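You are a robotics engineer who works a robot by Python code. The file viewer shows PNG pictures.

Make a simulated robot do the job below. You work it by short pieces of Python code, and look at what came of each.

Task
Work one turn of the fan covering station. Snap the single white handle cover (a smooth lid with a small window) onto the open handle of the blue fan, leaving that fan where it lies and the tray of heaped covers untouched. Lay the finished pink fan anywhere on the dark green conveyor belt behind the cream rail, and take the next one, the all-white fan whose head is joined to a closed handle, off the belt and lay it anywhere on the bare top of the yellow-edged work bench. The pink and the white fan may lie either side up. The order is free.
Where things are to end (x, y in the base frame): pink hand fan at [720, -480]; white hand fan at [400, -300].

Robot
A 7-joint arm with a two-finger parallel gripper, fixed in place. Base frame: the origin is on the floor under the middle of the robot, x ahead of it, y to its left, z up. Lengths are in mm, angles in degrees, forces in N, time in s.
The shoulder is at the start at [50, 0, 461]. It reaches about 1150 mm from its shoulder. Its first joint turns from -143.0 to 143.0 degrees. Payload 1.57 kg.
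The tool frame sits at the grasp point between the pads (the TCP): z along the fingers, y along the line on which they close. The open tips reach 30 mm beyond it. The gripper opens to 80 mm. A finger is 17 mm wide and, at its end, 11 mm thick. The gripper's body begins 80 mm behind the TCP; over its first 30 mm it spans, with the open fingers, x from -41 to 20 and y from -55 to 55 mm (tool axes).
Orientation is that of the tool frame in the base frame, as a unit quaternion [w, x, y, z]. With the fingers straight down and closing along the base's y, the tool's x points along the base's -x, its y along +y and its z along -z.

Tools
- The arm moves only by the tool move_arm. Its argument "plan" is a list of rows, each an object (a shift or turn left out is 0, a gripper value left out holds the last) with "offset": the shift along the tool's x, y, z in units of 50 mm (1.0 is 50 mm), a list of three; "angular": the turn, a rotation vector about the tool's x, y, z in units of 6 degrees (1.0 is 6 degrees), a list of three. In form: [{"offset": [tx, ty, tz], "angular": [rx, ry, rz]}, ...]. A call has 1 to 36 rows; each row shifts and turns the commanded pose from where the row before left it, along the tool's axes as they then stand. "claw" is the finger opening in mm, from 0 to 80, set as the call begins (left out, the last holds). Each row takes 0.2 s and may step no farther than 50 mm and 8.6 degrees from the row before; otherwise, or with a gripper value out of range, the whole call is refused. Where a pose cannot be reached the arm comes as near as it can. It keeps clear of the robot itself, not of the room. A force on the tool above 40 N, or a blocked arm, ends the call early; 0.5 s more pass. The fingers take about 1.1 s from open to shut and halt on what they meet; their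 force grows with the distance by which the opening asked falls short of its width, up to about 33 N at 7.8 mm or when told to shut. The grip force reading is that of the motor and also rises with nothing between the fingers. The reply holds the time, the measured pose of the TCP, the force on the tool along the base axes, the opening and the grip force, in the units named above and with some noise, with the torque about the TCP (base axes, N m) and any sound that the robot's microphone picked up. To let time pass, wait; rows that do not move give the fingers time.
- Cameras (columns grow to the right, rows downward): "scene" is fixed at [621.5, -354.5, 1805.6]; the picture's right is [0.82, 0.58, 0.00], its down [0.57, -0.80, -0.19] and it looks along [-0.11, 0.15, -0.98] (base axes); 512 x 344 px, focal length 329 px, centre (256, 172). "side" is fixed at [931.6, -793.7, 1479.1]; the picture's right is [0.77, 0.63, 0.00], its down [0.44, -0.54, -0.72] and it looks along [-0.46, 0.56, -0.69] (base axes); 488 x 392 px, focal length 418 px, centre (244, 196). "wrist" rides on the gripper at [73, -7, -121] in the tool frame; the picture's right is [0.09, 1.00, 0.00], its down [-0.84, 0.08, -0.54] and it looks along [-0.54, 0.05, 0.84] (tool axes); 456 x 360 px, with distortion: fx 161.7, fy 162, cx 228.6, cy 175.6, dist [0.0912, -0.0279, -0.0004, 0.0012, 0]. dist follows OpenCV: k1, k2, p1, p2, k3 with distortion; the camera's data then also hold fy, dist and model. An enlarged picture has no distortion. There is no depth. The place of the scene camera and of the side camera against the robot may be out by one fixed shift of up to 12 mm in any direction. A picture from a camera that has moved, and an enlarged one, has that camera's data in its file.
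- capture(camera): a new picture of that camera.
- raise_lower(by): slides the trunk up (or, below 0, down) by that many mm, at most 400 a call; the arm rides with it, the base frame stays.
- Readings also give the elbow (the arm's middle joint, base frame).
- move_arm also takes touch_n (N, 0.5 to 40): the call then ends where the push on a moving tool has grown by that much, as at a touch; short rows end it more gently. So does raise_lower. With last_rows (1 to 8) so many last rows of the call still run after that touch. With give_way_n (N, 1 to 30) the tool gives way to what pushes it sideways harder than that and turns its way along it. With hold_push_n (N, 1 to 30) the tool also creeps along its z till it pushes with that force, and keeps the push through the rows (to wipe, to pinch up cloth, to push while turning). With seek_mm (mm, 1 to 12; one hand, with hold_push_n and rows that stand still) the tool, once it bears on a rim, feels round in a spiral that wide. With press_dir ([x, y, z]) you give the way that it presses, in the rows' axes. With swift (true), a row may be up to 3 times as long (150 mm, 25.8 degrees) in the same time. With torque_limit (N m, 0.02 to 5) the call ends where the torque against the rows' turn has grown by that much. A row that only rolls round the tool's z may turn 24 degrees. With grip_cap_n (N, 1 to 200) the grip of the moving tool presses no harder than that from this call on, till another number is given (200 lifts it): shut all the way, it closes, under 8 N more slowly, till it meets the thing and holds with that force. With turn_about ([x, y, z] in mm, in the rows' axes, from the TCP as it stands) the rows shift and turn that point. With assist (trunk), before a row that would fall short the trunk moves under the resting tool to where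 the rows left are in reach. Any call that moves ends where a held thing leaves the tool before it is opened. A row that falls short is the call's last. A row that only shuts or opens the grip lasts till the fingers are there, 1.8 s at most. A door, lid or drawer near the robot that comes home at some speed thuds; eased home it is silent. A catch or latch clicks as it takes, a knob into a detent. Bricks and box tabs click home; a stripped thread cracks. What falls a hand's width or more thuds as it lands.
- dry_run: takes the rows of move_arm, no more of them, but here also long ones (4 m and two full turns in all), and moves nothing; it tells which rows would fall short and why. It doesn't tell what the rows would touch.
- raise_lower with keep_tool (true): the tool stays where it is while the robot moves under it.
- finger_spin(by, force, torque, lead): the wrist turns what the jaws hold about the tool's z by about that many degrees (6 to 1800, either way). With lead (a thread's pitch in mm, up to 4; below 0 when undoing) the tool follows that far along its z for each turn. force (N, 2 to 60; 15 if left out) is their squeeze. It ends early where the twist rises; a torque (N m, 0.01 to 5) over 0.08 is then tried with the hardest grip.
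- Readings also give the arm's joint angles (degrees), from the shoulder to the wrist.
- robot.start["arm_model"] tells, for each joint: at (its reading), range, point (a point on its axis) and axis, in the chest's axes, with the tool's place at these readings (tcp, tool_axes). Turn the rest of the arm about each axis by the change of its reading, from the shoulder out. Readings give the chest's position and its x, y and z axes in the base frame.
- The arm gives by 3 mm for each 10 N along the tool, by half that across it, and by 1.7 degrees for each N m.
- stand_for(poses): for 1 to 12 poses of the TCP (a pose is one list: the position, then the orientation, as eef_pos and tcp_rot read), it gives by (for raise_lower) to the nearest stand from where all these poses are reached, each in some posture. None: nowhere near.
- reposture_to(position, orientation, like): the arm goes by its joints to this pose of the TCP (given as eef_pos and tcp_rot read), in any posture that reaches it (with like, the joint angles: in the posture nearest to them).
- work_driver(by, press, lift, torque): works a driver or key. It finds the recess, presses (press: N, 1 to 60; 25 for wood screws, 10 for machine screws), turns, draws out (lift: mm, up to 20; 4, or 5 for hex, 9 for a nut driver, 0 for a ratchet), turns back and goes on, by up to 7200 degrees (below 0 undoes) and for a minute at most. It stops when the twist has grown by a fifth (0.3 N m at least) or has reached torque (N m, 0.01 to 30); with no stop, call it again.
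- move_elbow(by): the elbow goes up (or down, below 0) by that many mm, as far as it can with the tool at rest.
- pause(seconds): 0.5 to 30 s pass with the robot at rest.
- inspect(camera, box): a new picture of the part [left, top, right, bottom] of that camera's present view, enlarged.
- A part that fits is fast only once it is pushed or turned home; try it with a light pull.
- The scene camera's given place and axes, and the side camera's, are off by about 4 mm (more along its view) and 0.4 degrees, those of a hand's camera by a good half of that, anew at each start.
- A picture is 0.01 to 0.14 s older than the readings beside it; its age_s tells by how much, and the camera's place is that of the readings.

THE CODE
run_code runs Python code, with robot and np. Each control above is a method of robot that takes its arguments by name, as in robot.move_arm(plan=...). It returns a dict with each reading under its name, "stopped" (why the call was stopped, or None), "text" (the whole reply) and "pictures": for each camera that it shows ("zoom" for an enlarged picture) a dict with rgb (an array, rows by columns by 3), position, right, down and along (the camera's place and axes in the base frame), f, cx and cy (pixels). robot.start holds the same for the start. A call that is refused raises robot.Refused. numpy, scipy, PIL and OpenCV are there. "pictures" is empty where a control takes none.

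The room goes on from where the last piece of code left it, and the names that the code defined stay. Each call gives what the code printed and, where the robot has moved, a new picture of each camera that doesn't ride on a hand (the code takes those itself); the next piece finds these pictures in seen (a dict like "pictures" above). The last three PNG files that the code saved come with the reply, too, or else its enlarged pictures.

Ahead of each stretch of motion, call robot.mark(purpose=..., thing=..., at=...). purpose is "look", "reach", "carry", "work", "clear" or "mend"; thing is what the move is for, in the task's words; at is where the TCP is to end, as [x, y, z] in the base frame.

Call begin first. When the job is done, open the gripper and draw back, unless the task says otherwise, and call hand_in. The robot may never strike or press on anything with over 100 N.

Request:
begin()

```text
The code runs in /workdir/runs/start0.
clock: 0.0
eef_pos: [483.7, 218.6, 736.5]
tcp_rot: [-0.002, 0.001, 1.0, -0.001]
contact_force: [-1.0, 0.9, -0.2]
wrist_torque: [0.02, 0.02, -0.01]
width: 80.4
grasp_force: 0.0
joint angles: [-31.9, 5.7, 3.3, 16.4, -6.4, 32.3, 29.1]
elbow: [274.5, 100.4, 1026.3]
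trunk travel left (down, up): [-181.0, 29.0]
chest position: [0.9, 2.3, 546.9]
chest axes: [[1.0, 0.0, -0.0012], [0.0, 1.0, -0.0019], [0.0012, 0.0019, 1.0]]
at 0 s; pictures: scene, side
```

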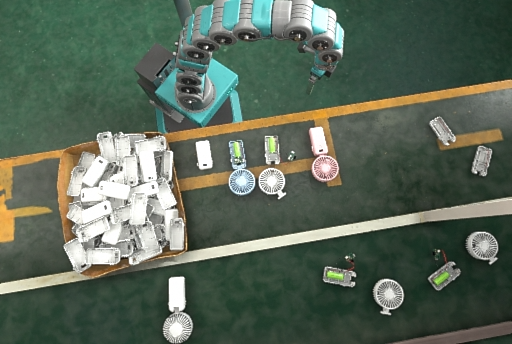

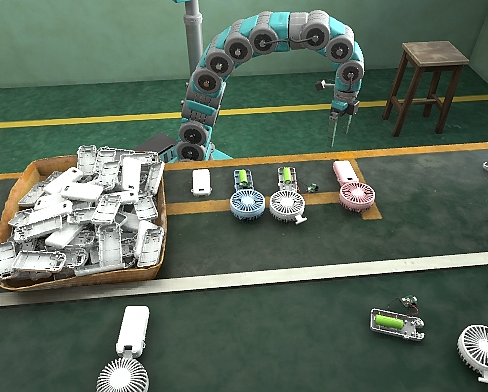

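```python
print(robot.start.keys())
for k,v in robot.start.items():
    if k!='pictures': print(k,v)
for k,p in robot.start['pictures'].items():
    print(k,{a:b for a,b in p.items() if a!='rgb'})
from PIL import Image
def save(p,name,scale=1):
    im=Image.fromarray(p['rgb'])
    if scale!=1: im=im.resize((int(im.width*scale),int(im.height*scale)),Image.LANCZOS)
    im.save(name)
z1=robot.inspect(camera='scene',box=[185,120,305,210])
z2=robot.inspect(camera='side',box=[180,150,310,235])
w=robot.capture(camera='wrist')
print(z1['text']);print(w['text'])
save(z1['pictures']['zoom'],'a.png');save(z2['pictures']['zoom'],'b.png');save(w['pictures']['wrist'],'c.png',2)
print({a:b for a,b in z1['pictures']['zoom'].items() if a!='rgb'}, z1['pictures']['zoom']['rgb'].shape)
print({a:b for a,b in w['pictures']['wrist'].items() if a!='rgb'})
```

```text
dict_keys(['stopped', 'text', 'clock', 'eef_pos', 'tcp_rot', 'contact_force', 'wrist_torque', 'width', 'grasp_force', 'joint angles', 'elbow', 'trunk travel left (down, up)', 'chest position', 'chest axes', 'pictures', 'arm_model'])
stopped None
text clock: 0.0
eef_pos: [483.7, 218.6, 736.5]
tcp_rot: [-0.002, 0.001, 1.0, -0.001]
contact_force: [-1.0, 0.9, -0.2]
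wrist_torque: [0.02, 0.02, -0.01]
width: 80.4
grasp_force: 0.0
joint angles: [-31.9, 5.7, 3.3, 16.4, -6.4, 32.3, 29.1]
elbow: [274.5, 100.4, 1026.3]
trunk travel left (down, up): [-181.0, 29.0]
chest position: [0.9, 2.3, 546.9]
chest axes: [[1.0, 0.0, -0.0012], [0.0, 1.0, -0.0019], [0.0012, 0.0019, 1.0]]
clock 0.0
eef_pos [483.7, 218.6, 736.5]
tcp_rot [-0.002, 0.001, 1.0, -0.001]
contact_force [-1.0, 0.9, -0.2]
wrist_torque [0.02, 0.02, -0.01]
width 80.4
grasp_force 0.0
joint angles [-31.9, 5.7, 3.3, 16.4, -6.4, 32.3, 29.1]
elbow [274.5, 100.4, 1026.3]
trunk travel left (down, up) [-181.0, 29.0]
chest position [0.9, 2.3, 546.9]
chest axes [[1.0, 0.0, -0.0012], [0.0, 1.0, -0.0019], [0.0012, 0.0019, 1.0]]
arm_model {'at': [-31.9, 5.7, 3.33, 16.42, -6.36, 32.35, 29.14], 'range': [[-141.0, 141.0], [-24.0, 37.0], [-36.0, 36.0], [-17.0, 37.0], [-164.0, 164.0], [-39.0, 39.0], [-172.0, 172.0]], 'point': [[49.4, -0.9, -84.7], [67.3, 10.0, 142.5], [105.2, 28.5, 280.1], [274.1, 99.5, 482.9], [336.5, 134.3, 491.9], [481.8, 215.6, 408.5], [481.9, 215.7, 348.5]], 'axis': [[0.0012, 0.0019, -1.0], [-1.5854, 2.5469, 0.0029], [1.6237, 1.0114, -0.5838], [-1.9846, 3.4441, 0.447], [0.8666, 0.4831, 0.1254], [-1.4613, 2.62, 0.0056], [0.0016, 0.003, -1.0]], 'slides': [False, False, False, False, False, False, False], 'tcp': [482.2, 216.2, 193.5], 'tool_axes': [[-1.0, -0.0001, -0.0016], [-0.0002, 1.0, 0.003], [0.0016, 0.003, -1.0]]}
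scene {'position': array([ 621.5, -354.5, 1805.6]), 'right': array([0.8153, 0.5791, 0.    ]), 'down': array([ 0.5688, -0.8008, -0.1876]), 'along': array([-0.1086,  0.1529, -0.9823]), 'f': 328.9, 'cx': 256.0, 'cy': 172.0, 'age_s': 0.028}
wrist {'position': array([410.1, 212.6, 859.5]), 'right': array([-9.150e-02,  9.958e-01, -9.000e-04]), 'down': array([0.8371, 0.0773, 0.5416]), 'along': array([ 0.5394,  0.0488, -0.8407]), 'f': 161.7, 'cx': 228.6, 'cy': 175.6, 'fy': 162.0, 'dist': array([ 0.0912, -0.0279, -0.0004,  0.0012,  0.    ]), 'model': 'radial', 'age_s': 0.028}
side {'position': array([ 931.6, -793.7, 1479.1]), 'right': array([0.7734, 0.634 , 0.    ]), 'down': array([ 0.4388, -0.5352, -0.7218]), 'along': array([-0.4576,  0.5582, -0.6921]), 'f': 417.6, 'cx': 244.0, 'cy': 196.0, 'age_s': 0.042}
3.82 times; it has an f, cx and cy of its own
taken
{'position': array([ 621.5, -354.5, 1805.6]), 'right': array([0.8153, 0.5791, 0.    ]), 'down': array([ 0.5688, -0.8008, -0.1876]), 'along': array([-0.1086,  0.1529, -0.9823]), 'f': 1257.2, 'cx': 298.0, 'cy': 198.8, 'age_s': 0.028} (344, 512, 3)
{'position': array([410.1, 212.6, 859.5]), 'right': array([-9.150e-02,  9.958e-01, -9.000e-04]), 'down': array([0.8371, 0.0773, 0.5416]), 'along': array([ 0.5394,  0.0488, -0.8407]), 'f': 161.7, 'cx': 228.6, 'cy': 175.6, 'fy': 162.0, 'dist': array([ 0.0912, -0.0279, -0.0004,  0.0012,  0.    ]), 'model': 'radial', 'age_s': 0.028}
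at 0 s; pictures: a.png, b.png, c.png
```

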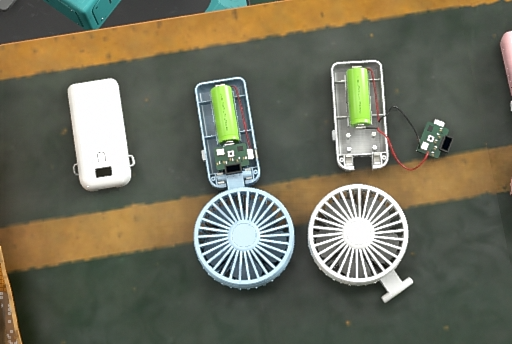

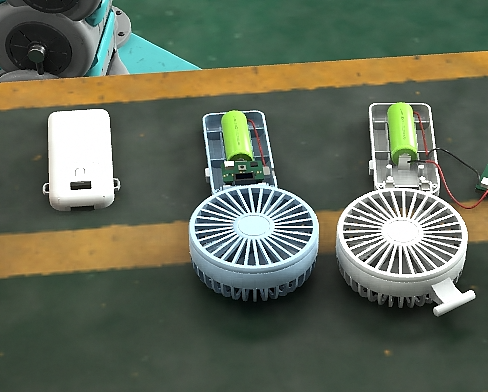

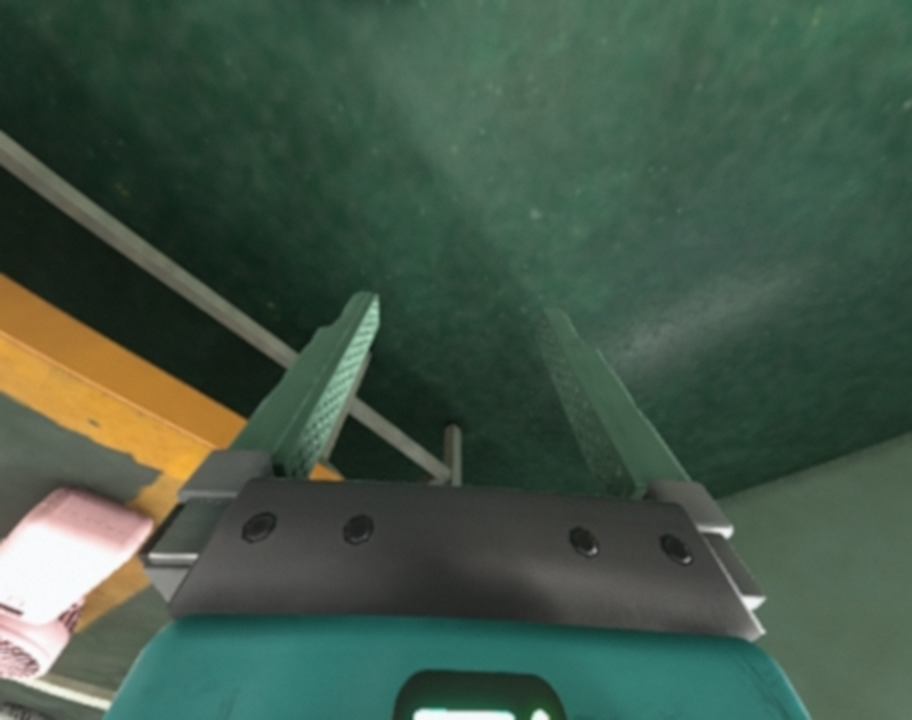

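```python
import cv2
from scipy.spatial.transform import Rotation as Rot
def ray(p,u,v):
    if 'dist' in p and p.get('dist') is not None:
        K=np.array([[p['f'],0,p['cx']],[0,p.get('fy',p['f']),p['cy']],[0,0,1]])
        x,y=cv2.undistortPoints(np.array([[[u,v]]],float),K,np.array(p['dist'],float))[0,0]
    else:
        x=(u-p['cx'])/p['f'];y=(v-p['cy'])/p['f']
    d=np.array(p['along'])+x*np.array(p['right'])+y*np.array(p['down'])
    return np.array(p['position'],float),d/np.linalg.norm(d)
def onz(p,u,v,z):
    o,d=ray(p,u,v);return o+d*(z-o[2])/d[2]
def tri(obs):
    A=np.zeros((3,3));b=np.zeros(3);rs=[]
    for p,u,v in obs:
        o,d=ray(p,u,v);M=np.eye(3)-np.outer(d,d);A+=M;b+=M@o;rs.append((o,M))
    X=np.linalg.solve(A,b)
    return X,[float(np.linalg.norm(M@(X-o))) for o,M in rs]
def proj(p,X):
    X=np.atleast_2d(np.array(X,float))-np.array(p['position'])
    c=np.stack([X@np.array(p['right']),X@np.array(p['down']),X@np.array(p['along'])],1)
    K=np.array([[p['f'],0,p['cx']],[0,p.get('fy',p['f']),p['cy']],[0,0,1]])
    d=np.array(p['dist'],float) if p.get('dist') is not None else np.zeros(5)
    return cv2.projectPoints(c,np.zeros(3),np.zeros(3),K,d)[0][:,0]
def zoom(cam,box):
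    return robot.inspect(camera=cam,box=box)['pictures']['zoom']
sc1=zoom('scene',[182,130,262,184]); sd1=zoom('side',[184,155,264,219])
save(sc1,'a.png',2);save(sd1,'b.png',2)
print(sc1['f'],sd1['f'],sc1['rgb'].shape,sd1['rgb'].shape)
```

```text
2095.3 2547.4 (344, 512, 3) (392, 488, 3)
at 0 s; pictures: a.png, b.png
```

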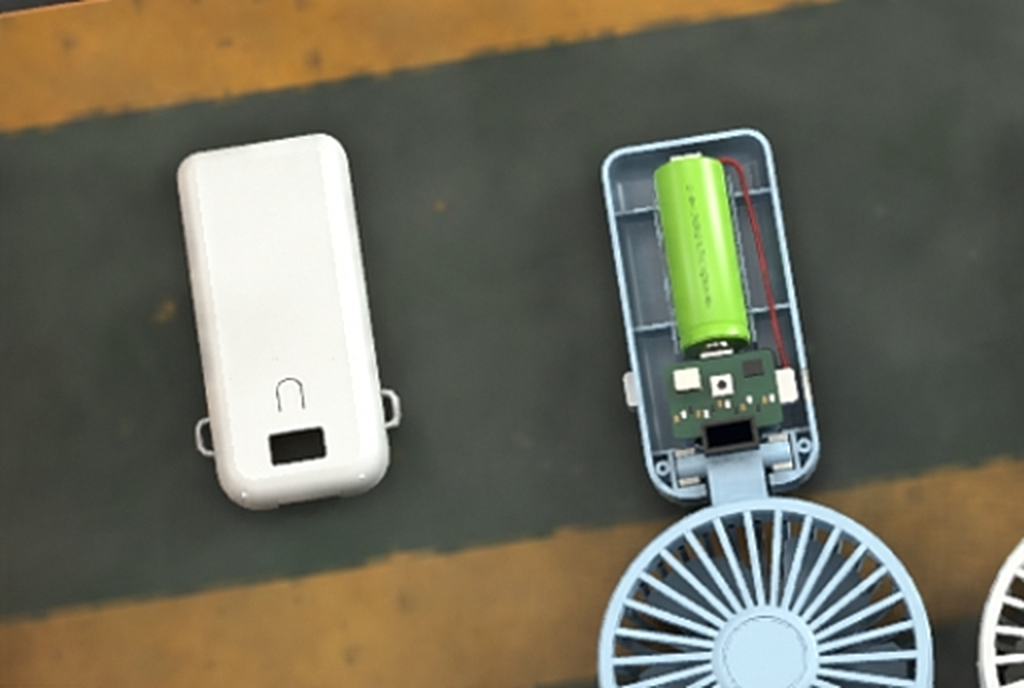

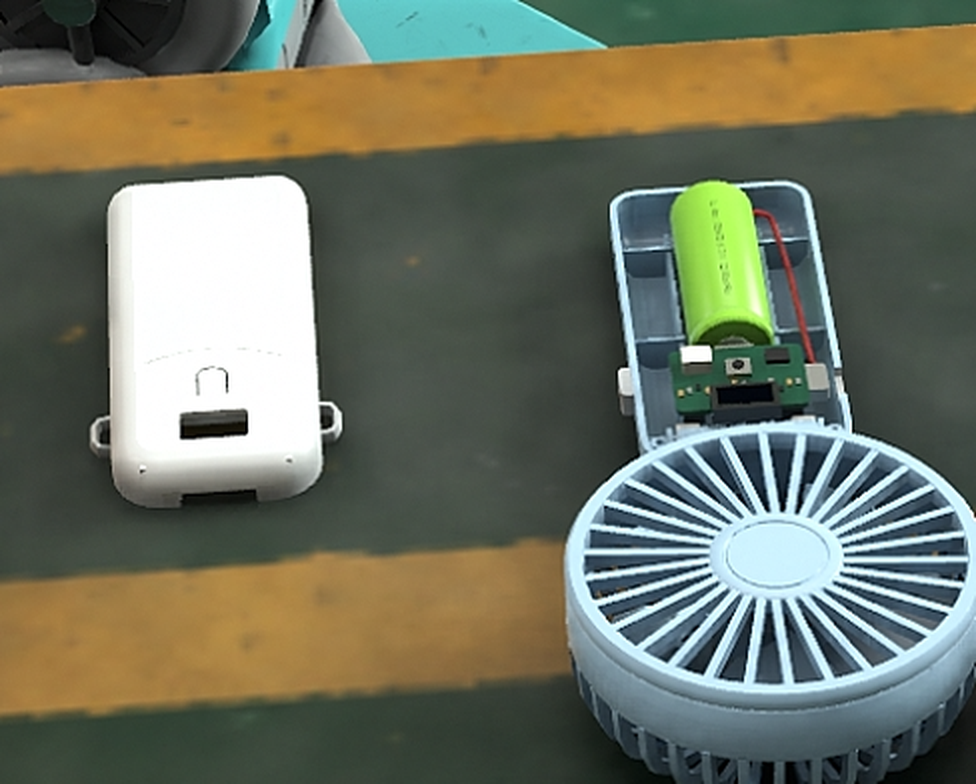

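```python
def T(a,b,pa=None,pb=None):
    pa=pa or sc1;pb=pb or sd1
    X,e=tri([(pa,a[0]/2,a[1]/2),(pb,b[0]/2,b[1]/2)]);return np.round(X,1),np.round(e,2)
pts={'spot':((440,206),(412,261)),'spot2':((166,310),(73,334)),
'win tl':((269,434),(180,412)),'win tr':((323,427),(247,409)),'win br':((327,457),(248,435)),'win bl':((273,465),(179,439)),
'arch top':((288,378),(212,367)),
'button':((722,384),(739,365)),'white comp':((686,378),(696,354)),'chip':((753,367),(777,353)),'hub':((764,657),(777,553)),
'disp':((730,434),(746,393)),
'rim far mid':((682,140),(708,185))}
for k,(a,b) in pts.items(): print(k,*T(a,b))
```

```text
spot [ 349.1 -194.8  753.3] [1.5 1.5]
spot2 [ 308.  -257.8  752.5] [1.82 1.82]
win tl [ 352.4 -269.6  764.3] [1.62 1.62]
win tr [ 362.5 -260.2  764.3] [1.63 1.63]
win br [ 368.  -265.8  764.3] [1.66 1.66]
win bl [ 357.9 -275.5  764.2] [1.49 1.49]
arch top [ 347.5 -255.   763.8] [1.72 1.72]
button [ 440.3 -194.2  775. ] [1.34 1.34]
white comp [ 432.3 -198.4  776.4] [1.37 1.37]
chip [ 444.  -186.2  774.8] [1.23 1.23]
hub [ 492.1 -246.3  792.5] [1.52 1.52]
disp [ 450.4 -204.3  780.2] [1.32 1.32]
rim far mid [ 392.8 -146.9  766.9] [1.42 1.42]
at 0 s; pictures: none, as the robot has not moved
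```

```python
sc2=zoom('scene',[276,122,372,187]); sd2=zoom('side',[315,152,395,216])
sc3=zoom('scene',[124,272,231,344]); sd3=zoom('side',[70,298,187,392])
def pair(a,b,name):
    A=Image.fromarray(a['rgb']).resize((a['rgb'].shape[1]*2,a['rgb'].shape[0]*2),Image.LANCZOS)
    B=Image.fromarray(b['rgb']).resize((b['rgb'].shape[1]*2,b['rgb'].shape[0]*2),Image.LANCZOS)
    im=Image.new('RGB',(max(A.width,B.width),A.height+B.height));im.paste(A,(0,0));im.paste(B,(0,A.height));im.save(name)
save(sc2,'a.png',2);save(sd2,'b.png',2)
save(robot.start['pictures']['scene'],'c.png',3)
```

```text
at 0 s; pictures: a.png, b.png, c.png
```

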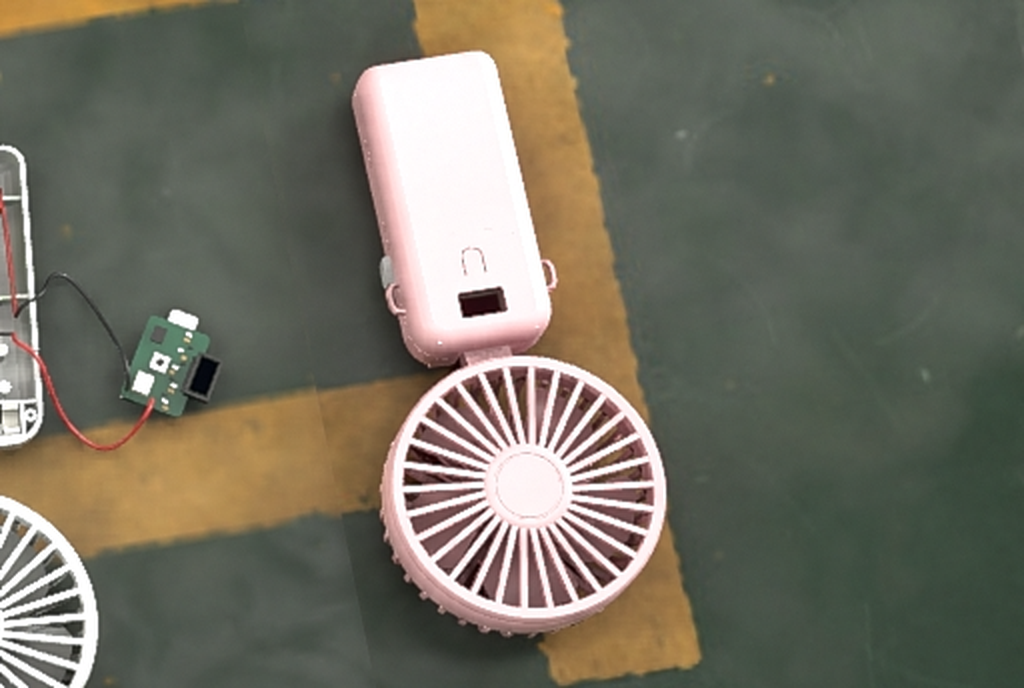

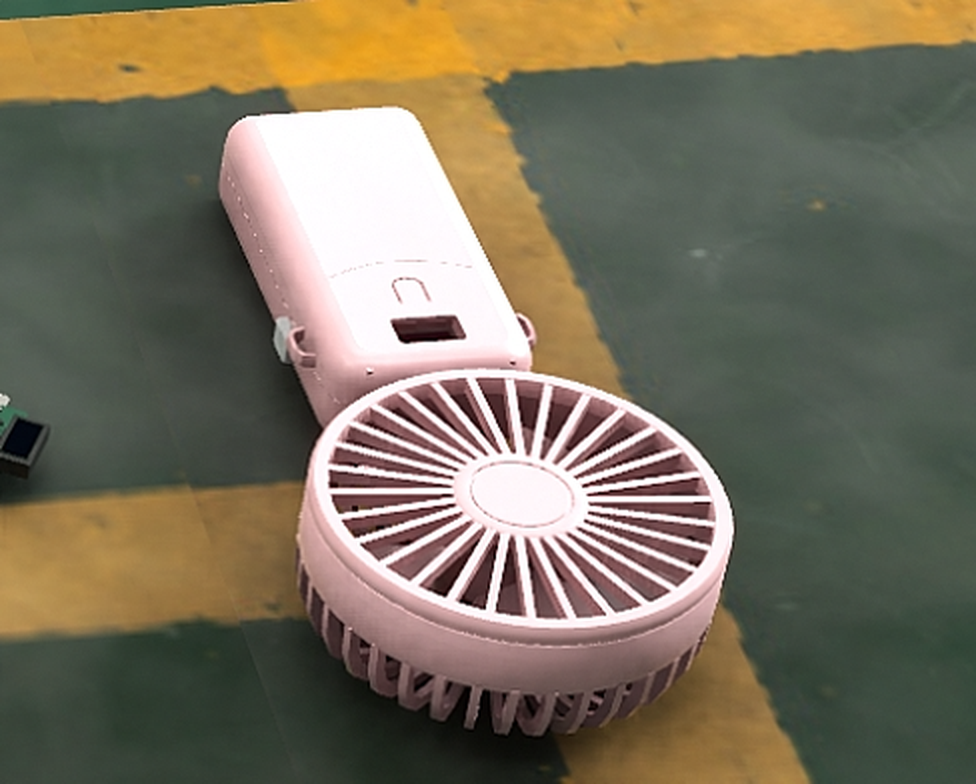

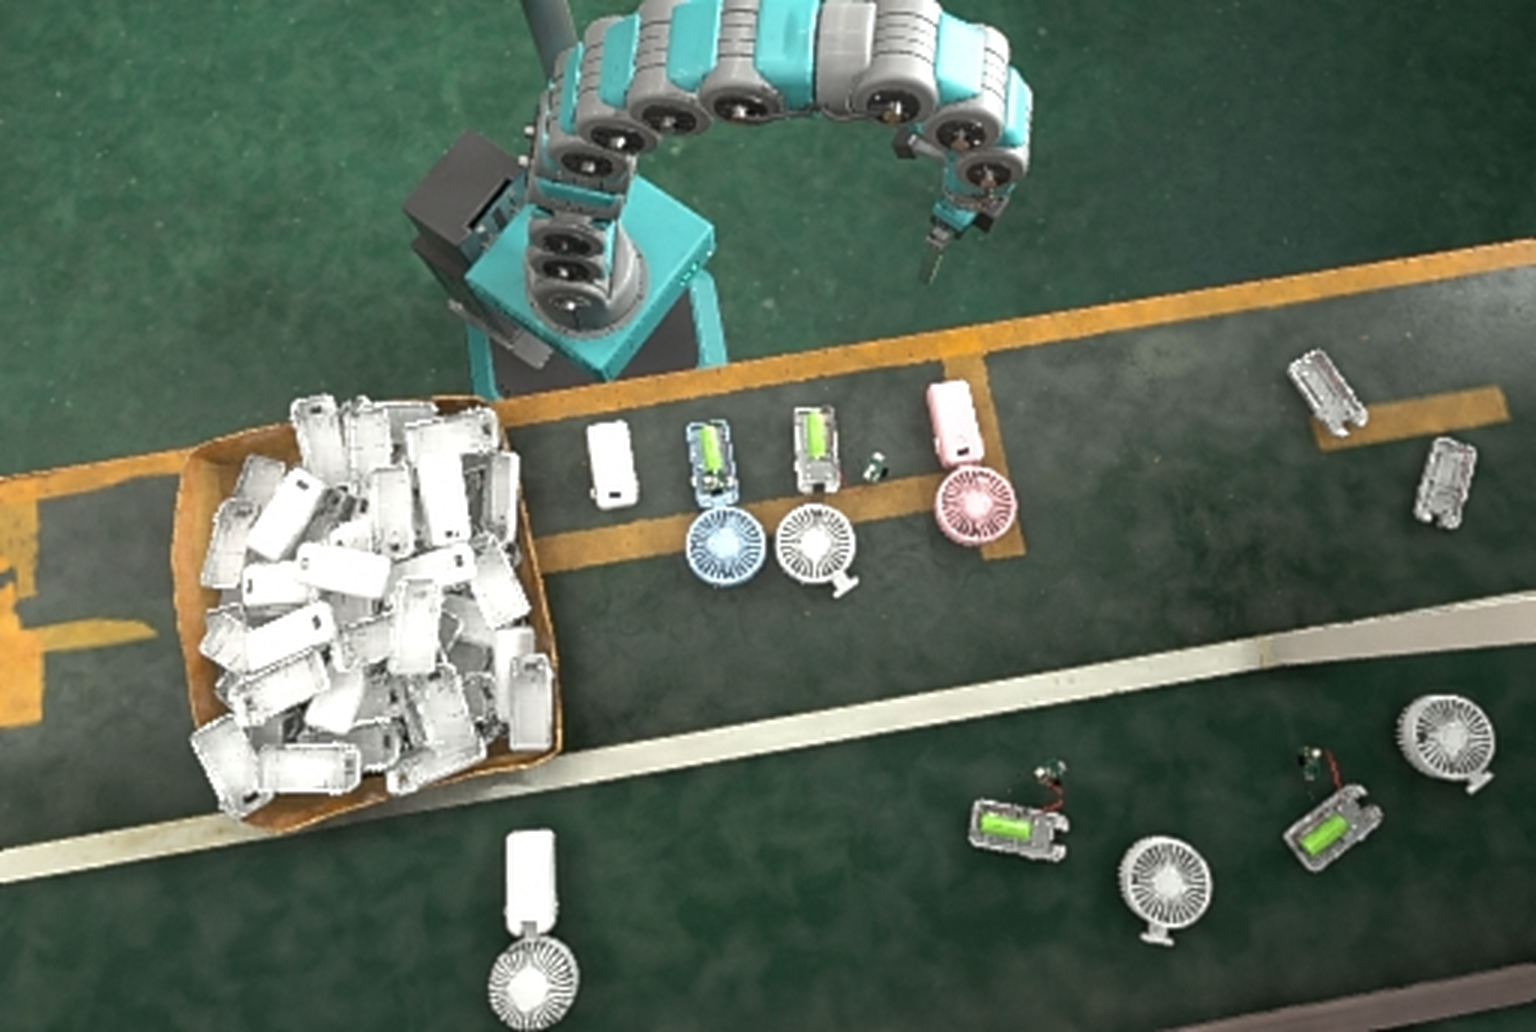

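```python
save(sc3,'a.png',2);save(sd3,'b.png',2)
save(robot.start['pictures']['side'],'c.png',3)
```

```text
at 0 s; pictures: a.png, b.png, c.png
```

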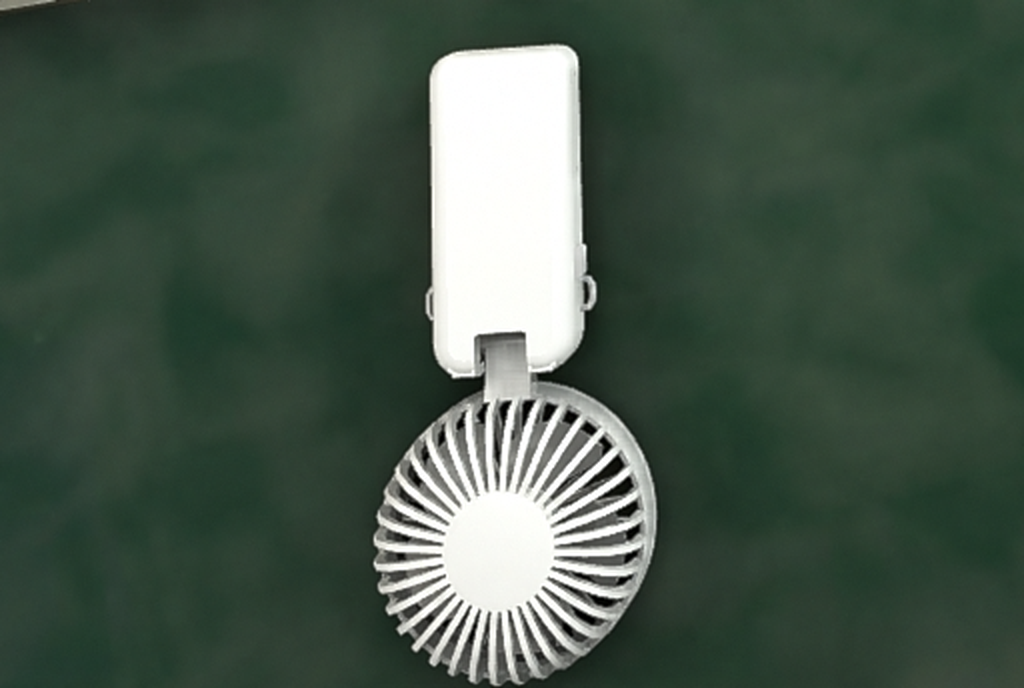

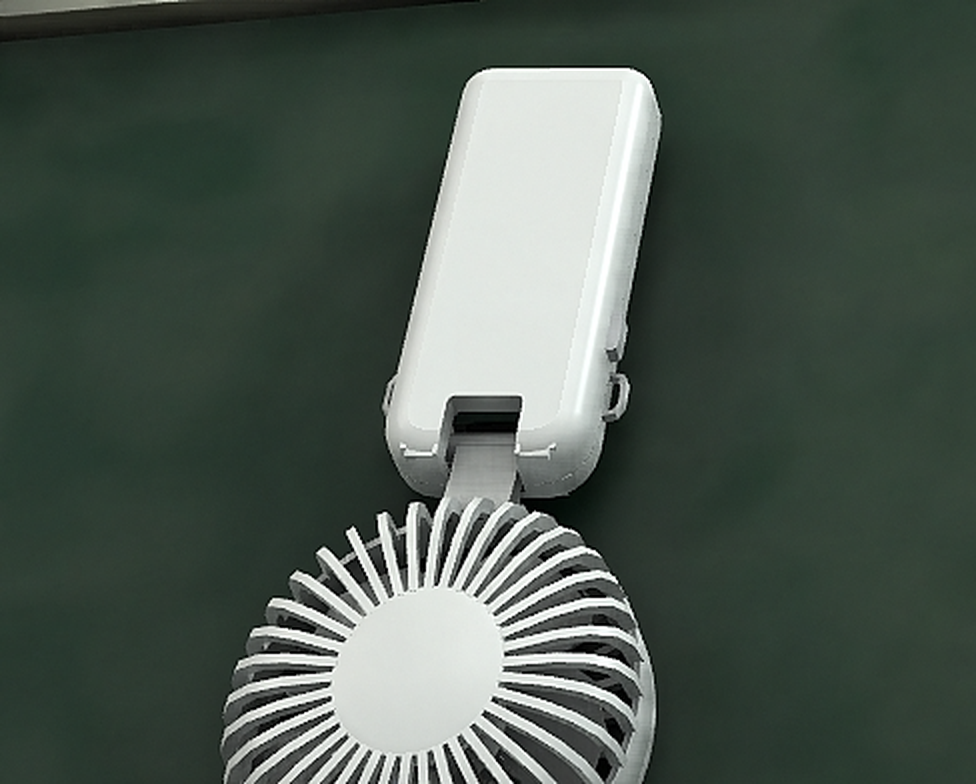

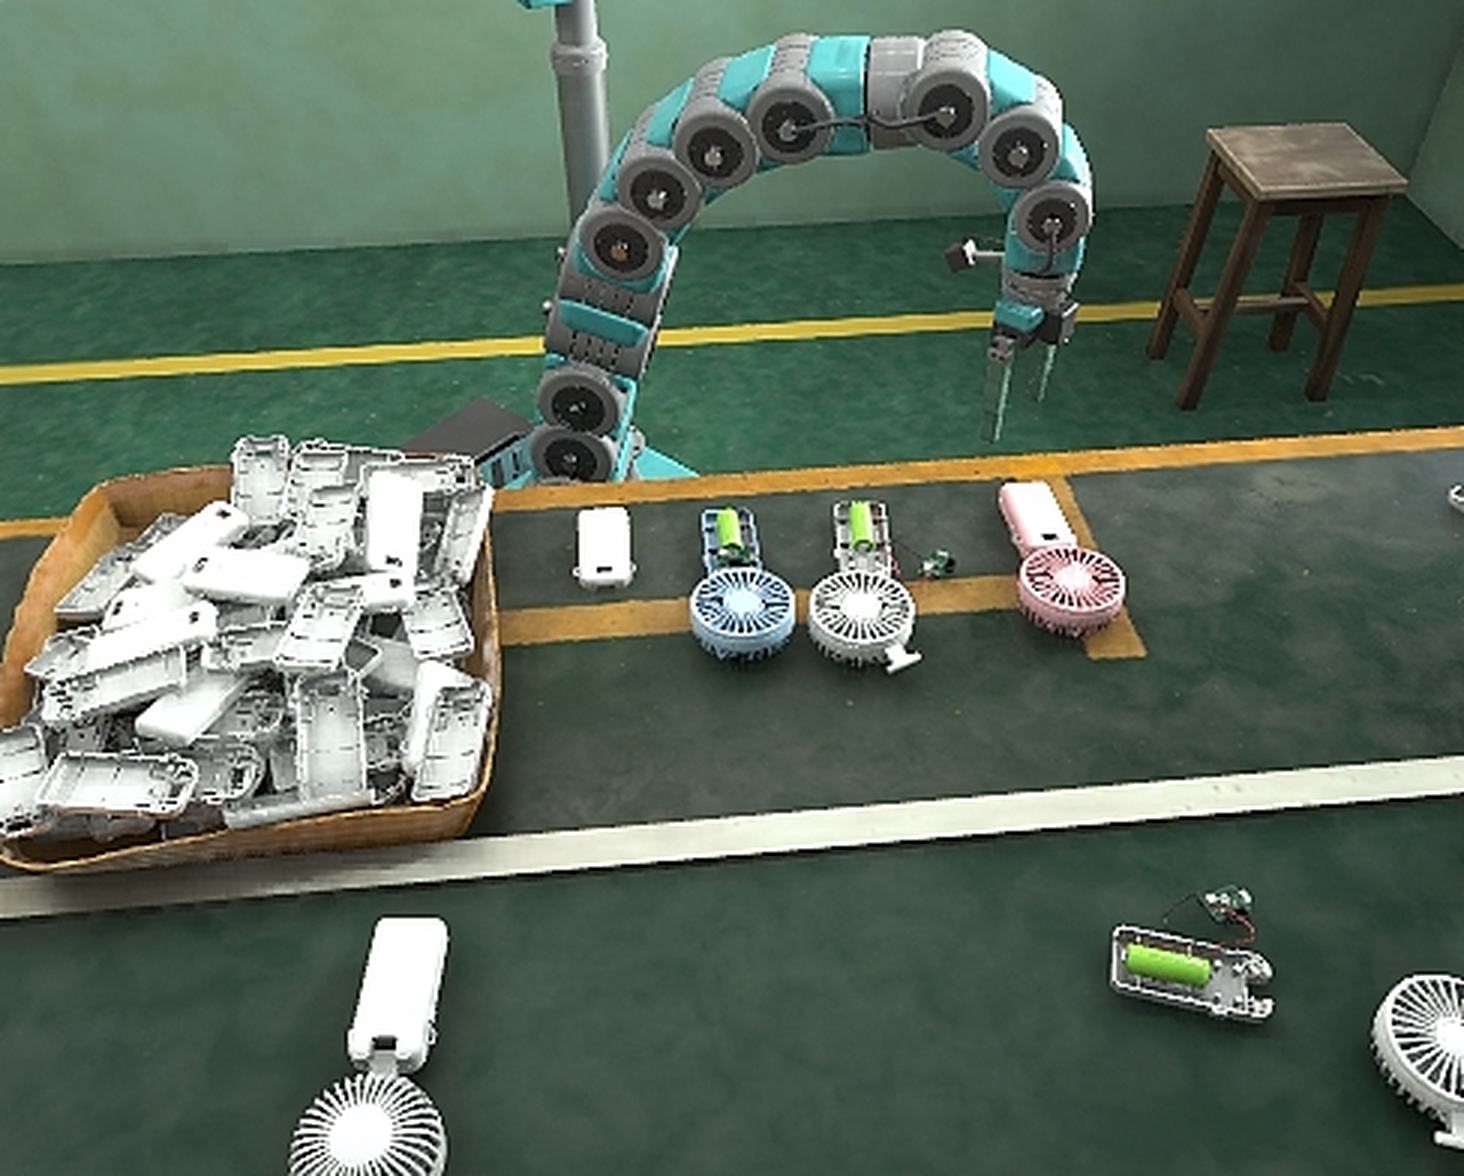

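```python
pts={'spot':((769,79),(817,206)),'spotw':((682,134),(698,253)),'spot3':((336,77),(193,180)),
'win tl':((458,293),(391,319)),'win tr':((502,286),(456,315)),'win br':((507,311),(467,338)),'win bl':((462,318),(401,343)),
'arch':((472,247),(406,277)),'hub':((529,484),(521,492))}
for k,(a,b) in pts.items(): print('pink',k,*T(a,b,sc2,sd2))
pts={'notch l':((476,334),(448,397)),'notch r':((525,331),(522,397)),'hub':((498,551),(417,669)),'loop r':((595,293),(628,393)),'end mid':((503,48),(556,70)),'foot l':((452,375),(404,452)),'foot r':((556,369),(553,453))}
for k,(a,b) in pts.items(): print('white',k,*T(a,b,sc3,sd3))
def ortho(p,c,half,z,res=1.0,ang=0):
    # image right = direction ang, up = ang+90
    n=int(2*half[0]/res);m=int(2*half[1]/res)
    a=np.radians(ang);ex=np.array([np.cos(a),np.sin(a),0]);ey=np.array([-np.sin(a),np.cos(a),0])
    I,J=np.meshgrid((np.arange(n)+.5)*res-half[0],half[1]-(np.arange(m)+.5)*res)
    X=np.array([c[0],c[1],z])+I.reshape(-1,1)*ex+J.reshape(-1,1)*ey
    uv=proj(p,X).astype(np.float32)-0.5
    return cv2.remap(p['rgb'],uv[:,0].reshape(m,n),uv[:,1].reshape(m,n),cv2.INTER_CUBIC)
S=robot.start['pictures']['scene']
im=ortho(S,(550,-300),(550,550),752).copy()
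for x in range(0,1101,100):
    cv2.line(im,(x,0),(x,1100),(255,255,0),1);cv2.putText(im,str(x),(x+2,15),0,.5,(255,255,255),1)
for y in range(-800,251,100):
    cv2.line(im,(0,250-y),(1100,250-y),(255,255,0),1);cv2.putText(im,str(y),(2,250-y-3),0,.5,(255,255,255),1)
for x,y in[(720,-480),(400,-300),(483.7,218.6)]: cv2.circle(im,(int(x),int(250-y)),8,(255,0,0),2)
Image.fromarray(im).save('a.png')
```

```text
pink spot [673.  104.3 757.1] [0.52 0.52]
pink spotw [660.2  73.1 757.3] [0.38 0.38]
pink spot3 [561.6  26.5 755.9] [0.6 0.6]
pink win tl [631.2 -19.5 785. ] [0.58 0.58]
pink win tr [640.9  -9.9 785. ] [0.64 0.64]
pink win br [646.4 -15.8 785.8] [0.7 0.7]
pink win bl [636.6 -25.4 785.5] [0.71 0.71]
pink arch [626.7  -4.7 784.1] [0.52 0.52]
pink hub [680.4 -59.2 794.3] [0.58 0.58]
white notch l [ 547.2 -661.2  785. ] [2.81 2.81]
white notch r [ 559.2 -651.6  785.3] [3.07 3.07]
white hub [ 591.5 -702.9  793.7] [3.21 3.21]
white loop r [ 569.3 -634.   772.6] [3.03 3.03]
white end mid [ 500.4 -592.9  776.9] [1.63 1.63]
white foot l [ 548.8 -674.8  783.9] [3.24 3.24]
white foot r [ 573.5 -655.2  784.5] [2.86 2.86]
at 0 s; pictures: a.png
```

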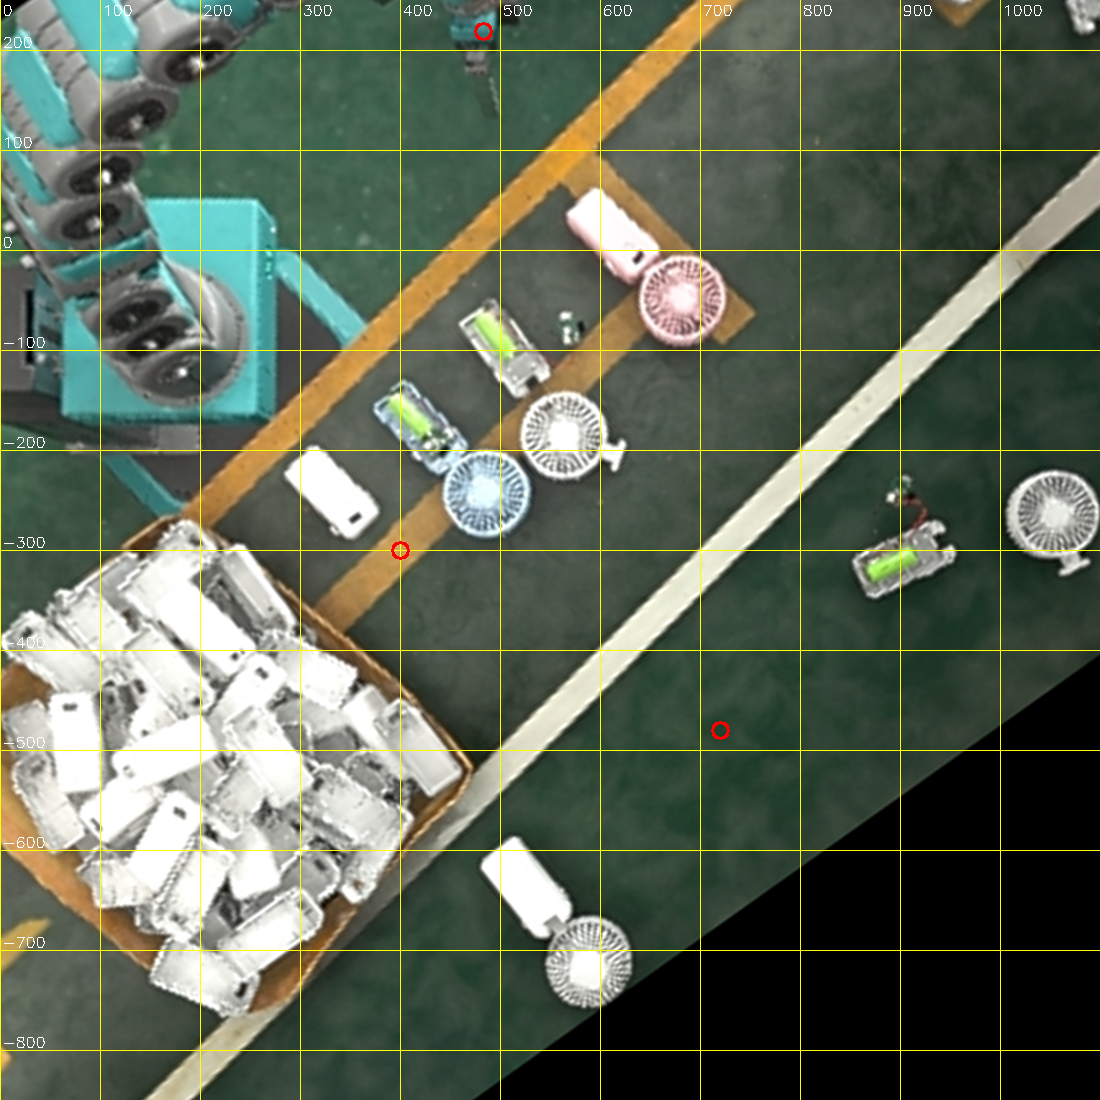

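```python
def grid_ortho(p,c,half,z,res,ang,step=10):
    im=ortho(p,c,half,z,res,ang).copy();ov=im.copy()
    for a in np.arange(-int(half[0]/step)*step,half[0]+1,step):
        x=int(round((a+half[0])/res));cv2.line(ov,(x,0),(x,im.shape[0]),(255,0,0) if a==0 else (255,255,0),1);cv2.putText(im,str(int(a)),(x+2,12),0,.4,(255,255,255),1);cv2.putText(ov,str(int(a)),(x+2,12),0,.4,(255,255,255),1)
    for b in np.arange(-int(half[1]/step)*step,half[1]+1,step):
        y=int(round((half[1]-b)/res));cv2.line(ov,(0,y),(im.shape[1],y),(255,0,0) if b==0 else (255,255,0),1);cv2.putText(im,str(int(b)),(2,y-2),0,.4,(255,255,255),1);cv2.putText(ov,str(int(b)),(2,y-2),0,.4,(255,255,255),1)
    return cv2.addWeighted(im,.6,ov,.4,0)
A=grid_ortho(sc1,(332,-243),(40,65),757,.125,43)
B=grid_ortho(sc1,(423,-180),(40,65),769,.125,43)
Image.fromarray(np.hstack([A,B])).save('a.png')
A=grid_ortho(sd1,(332,-243),(40,65),757,.125,43)
B=grid_ortho(sd1,(423,-180),(40,65),769,.125,43)
Image.fromarray(np.hstack([A,B])).save('b.png')
save(zoom('side',[0,225,80,290]),'c.png',2)
```

```text
at 0 s; pictures: a.png, b.png, c.png
```

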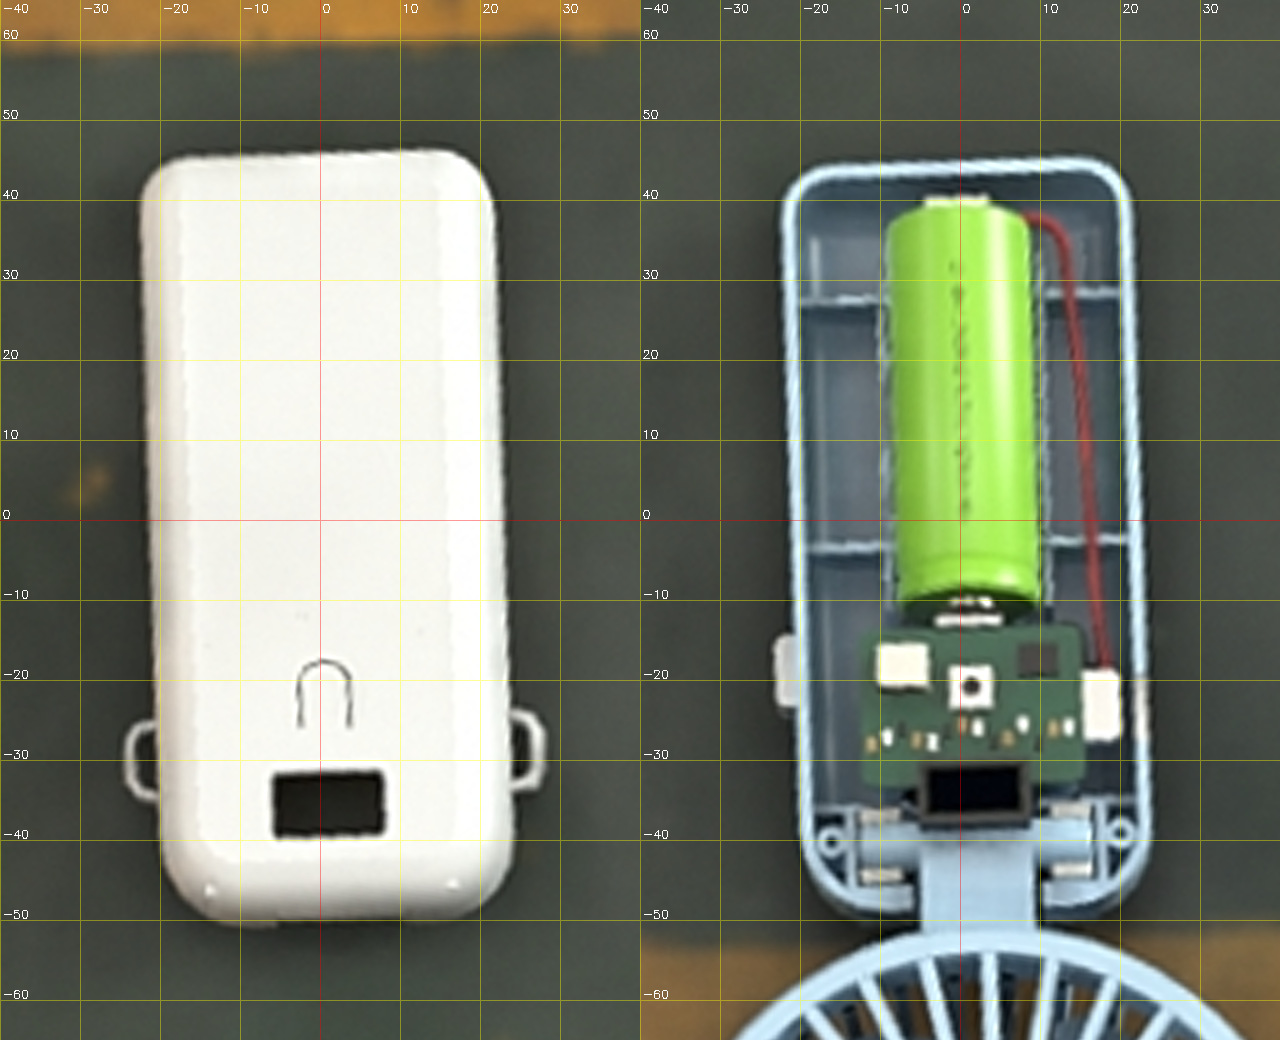

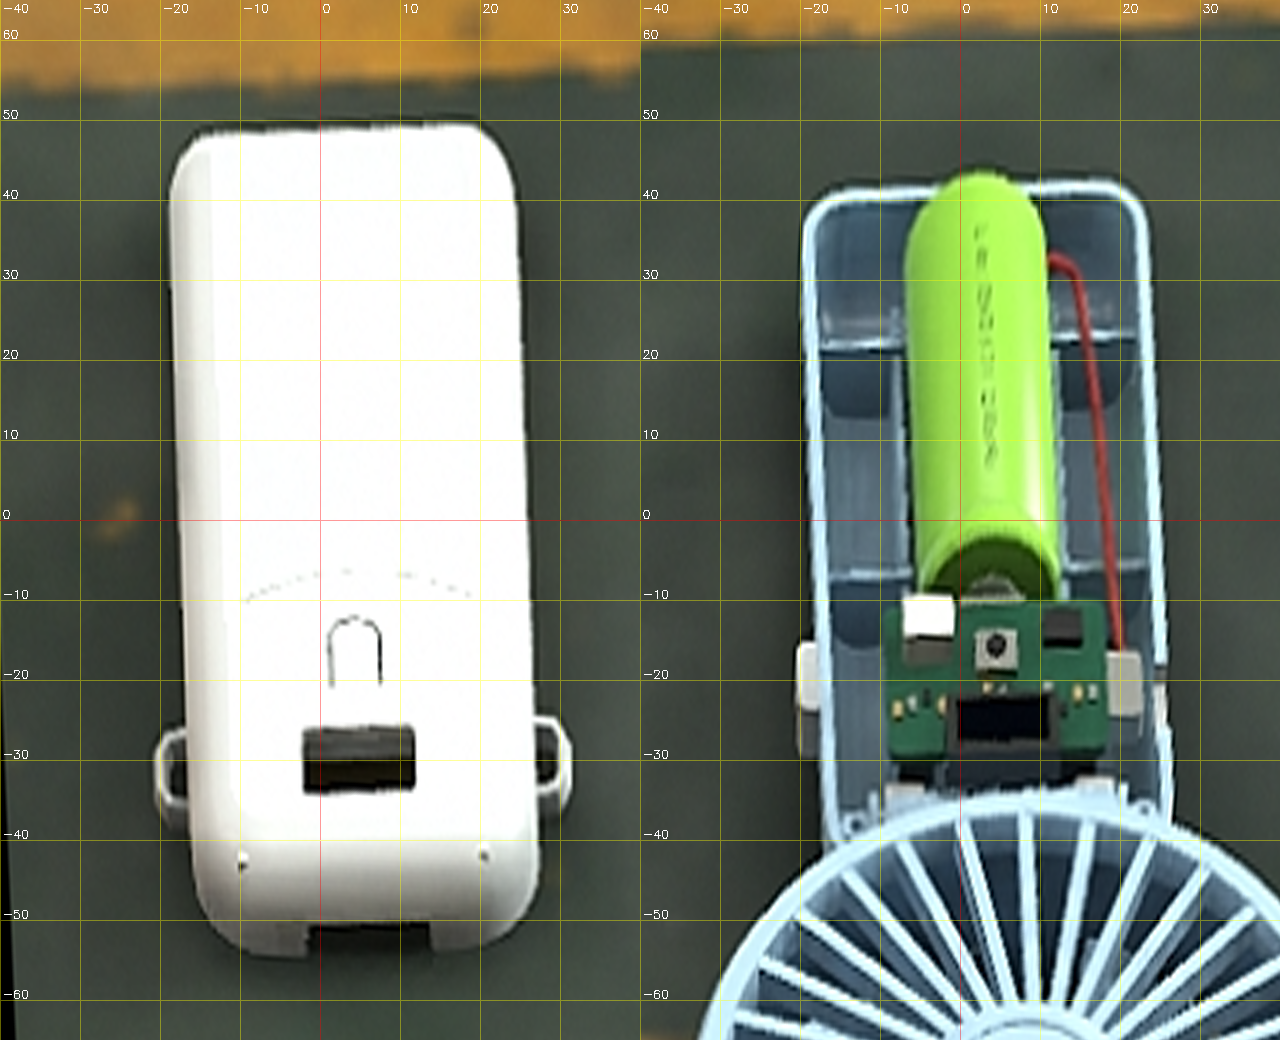

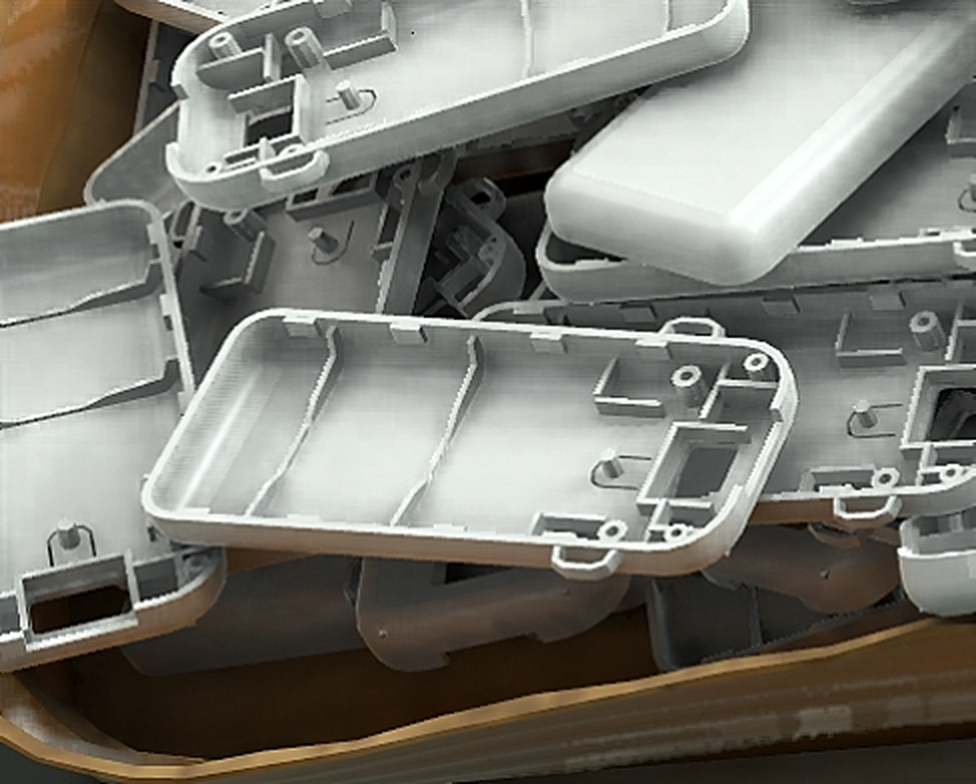

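```python
from scipy.spatial.transform import Slerp
def q2R(q): return Rot.from_quat([q[1],q[2],q[3],q[0]])
def R2q(R):
    x,y,z,w=R.as_quat();return [float(w),float(x),float(y),float(z)]
R0=Rot.from_matrix(np.diag([-1.,1,-1]))
def ori(yaw,pitch=0,roll=0):
    # yaw: direction of -tool x (toward fan head); pitch>0 lifts the head end
    return Rot.from_euler('z',yaw,degrees=True)*Rot.from_euler('y',-pitch,degrees=True)*Rot.from_euler('x',roll,degrees=True)*R0
cur={'p':np.array(robot.start['eef_pos']),'R':q2R(robot.start['tcp_rot'])}
def rounded(P,rad):
    P=[np.array(p,float) for p in P];out=[P[0]]
    for i in range(1,len(P)-1):
        a,b,c=P[i-1],P[i],P[i+1]
        r=rad[i-1] if hasattr(rad,'__len__') else rad
        la=np.linalg.norm(a-b);lc=np.linalg.norm(c-b)
        ra=min(r,la*(1 if i==1 else .5));rc=min(r,lc*(1 if i==len(P)-2 else .5))
        s=b+(a-b)/la*ra;e=b+(c-b)/lc*rc
        for t in np.linspace(0,1,30): out.append((1-t)**2*s+2*t*(1-t)*b+t*t*e)
    out.append(P[-1]);return np.array(out)
def path(way,R1=None,step=38,rad=60,turn=(0,1),n=None,p0=None,Ra=None):
    p0=cur['p'] if p0 is None else np.array(p0,float);Ra=cur['R'] if Ra is None else Ra
    R1=Ra if R1 is None else R1
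    C=rounded([p0]+list(way),rad);s=np.r_[0,np.cumsum(np.linalg.norm(np.diff(C,axis=0),axis=1))];L=s[-1]
    ang=np.degrees((Ra.inv()*R1).magnitude())
    if n is None: n=int(max(np.ceil(L/step)+2,np.ceil(ang/(turn[1]-turn[0])/7)+2,2))
    k=np.arange(n);w=np.minimum(np.minimum((k+.7)/2.5,(n-k-.4)/2.7),1);f=np.cumsum(w)/w.sum()
    sl=Slerp([0,1],Rot.concatenate([Ra,R1]));rows=[];p=p0;R=Ra
    for t in f:
        q=np.array([np.interp(t*L,s,C[:,i]) for i in range(3)]);Rn=sl(float(np.clip((t-turn[0])/(turn[1]-turn[0]),0,1)))
        rows.append({'offset':(R.inv().apply(q-p)/50).tolist(),'angular':(np.degrees((R.inv()*Rn).as_rotvec())/6).tolist()});p=q;R=Rn
    return rows
def upd(r,show=True):
    cur['p']=np.array(r['eef_pos']);cur['R']=q2R(r['tcp_rot'])
    if show:
        print(r['text']);e=(cur['R']*R0.inv()).as_euler('ZYX',degrees=True);print('yaw,pitch,roll',np.round(e*[1,-1,1],2),'stopped',r['stopped'])
    return r
def pose(p,R): return [float(x) for x in p]+R2q(R)
print(robot.stand_for(poses=[pose((333,-244,850),ori(-45)),pose((333,-244,780),ori(-45)),pose((423,-180,800),ori(-45,4)),pose((423,-180,850),ori(-45,4)),pose((620,0,790),ori(-45)),pose((620,0,890),ori(-45)),pose((700,-460,790),ori(-45)),pose((700,-460,890),ori(-45)),pose((540,-640,790),ori(-52)),pose((540,-640,900),ori(-52)),pose((380,-280,790),ori(-45))])['text'])
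rows=path([(455,130,885),(345,-210,885),(333,-244,835)],ori(-45),rad=[150,70],turn=(0.05,.9))
print(len(rows));print(robot.dry_run(plan=rows)['text'])
```

```text
by: None
17
would fall short: row 6, 7, 8 (row 6: joint 6 at its end (1 is at the shoulder); short by 27.0 mm and 2.0 degrees; another posture of the arm reaches the last pose; with assist the robot looks for a place from which the rows are in reach)
at 0 s; pictures: scene, side
```

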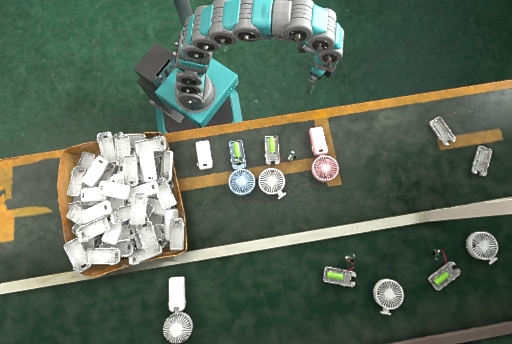

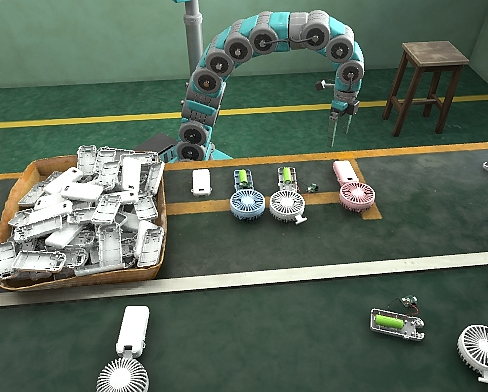

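```python
for name,xy,yaw,pit in [('cover',(333,-244),-45,0),('blue',(423,-180),-45,4),('mid',(420,0),-25,0),('start',(484,218),0,0),('pink',(620,0),-45,0),('pinkgoal',(700,-460),-45,0),('white',(540,-640),-52,0),('whitegoal',(385,-285),-45,0),('rail',(560,-440),-45,0)]:
    out=[]
    for z in [780,800,820,840,860,880,900]:
        r=robot.stand_for(poses=[pose((*xy,z),ori(yaw,pit))]);out.append((z,r.get('by')))
    print(name,out)
```

```text
cover [(780, 0.0), (800, 0.0), (820, 0.0), (840, 0.0), (860, 0.0), (880, None), (900, None)]
blue [(780, 0.0), (800, 0.0), (820, 0.0), (840, 0.0), (860, 0.0), (880, None), (900, None)]
mid [(780, 0.0), (800, 0.0), (820, 0.0), (840, 0.0), (860, 0.0), (880, None), (900, None)]
start [(780, 0.0), (800, 0.0), (820, 0.0), (840, None), (860, None), (880, None), (900, None)]
pink [(780, None), (800, None), (820, None), (840, None), (860, None), (880, None), (900, None)]
pinkgoal [(780, None), (800, None), (820, None), (840, None), (860, None), (880, None), (900, None)]
white [(780, None), (800, None), (820, None), (840, None), (860, None), (880, None), (900, None)]
whitegoal [(780, 0.0), (800, 0.0), (820, 0.0), (840, 0.0), (860, None), (880, None), (900, None)]
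rail [(780, None), (800, None), (820, None), (840, None), (860, None), (880, None), (900, None)]
at 0 s; pictures: scene, side
```

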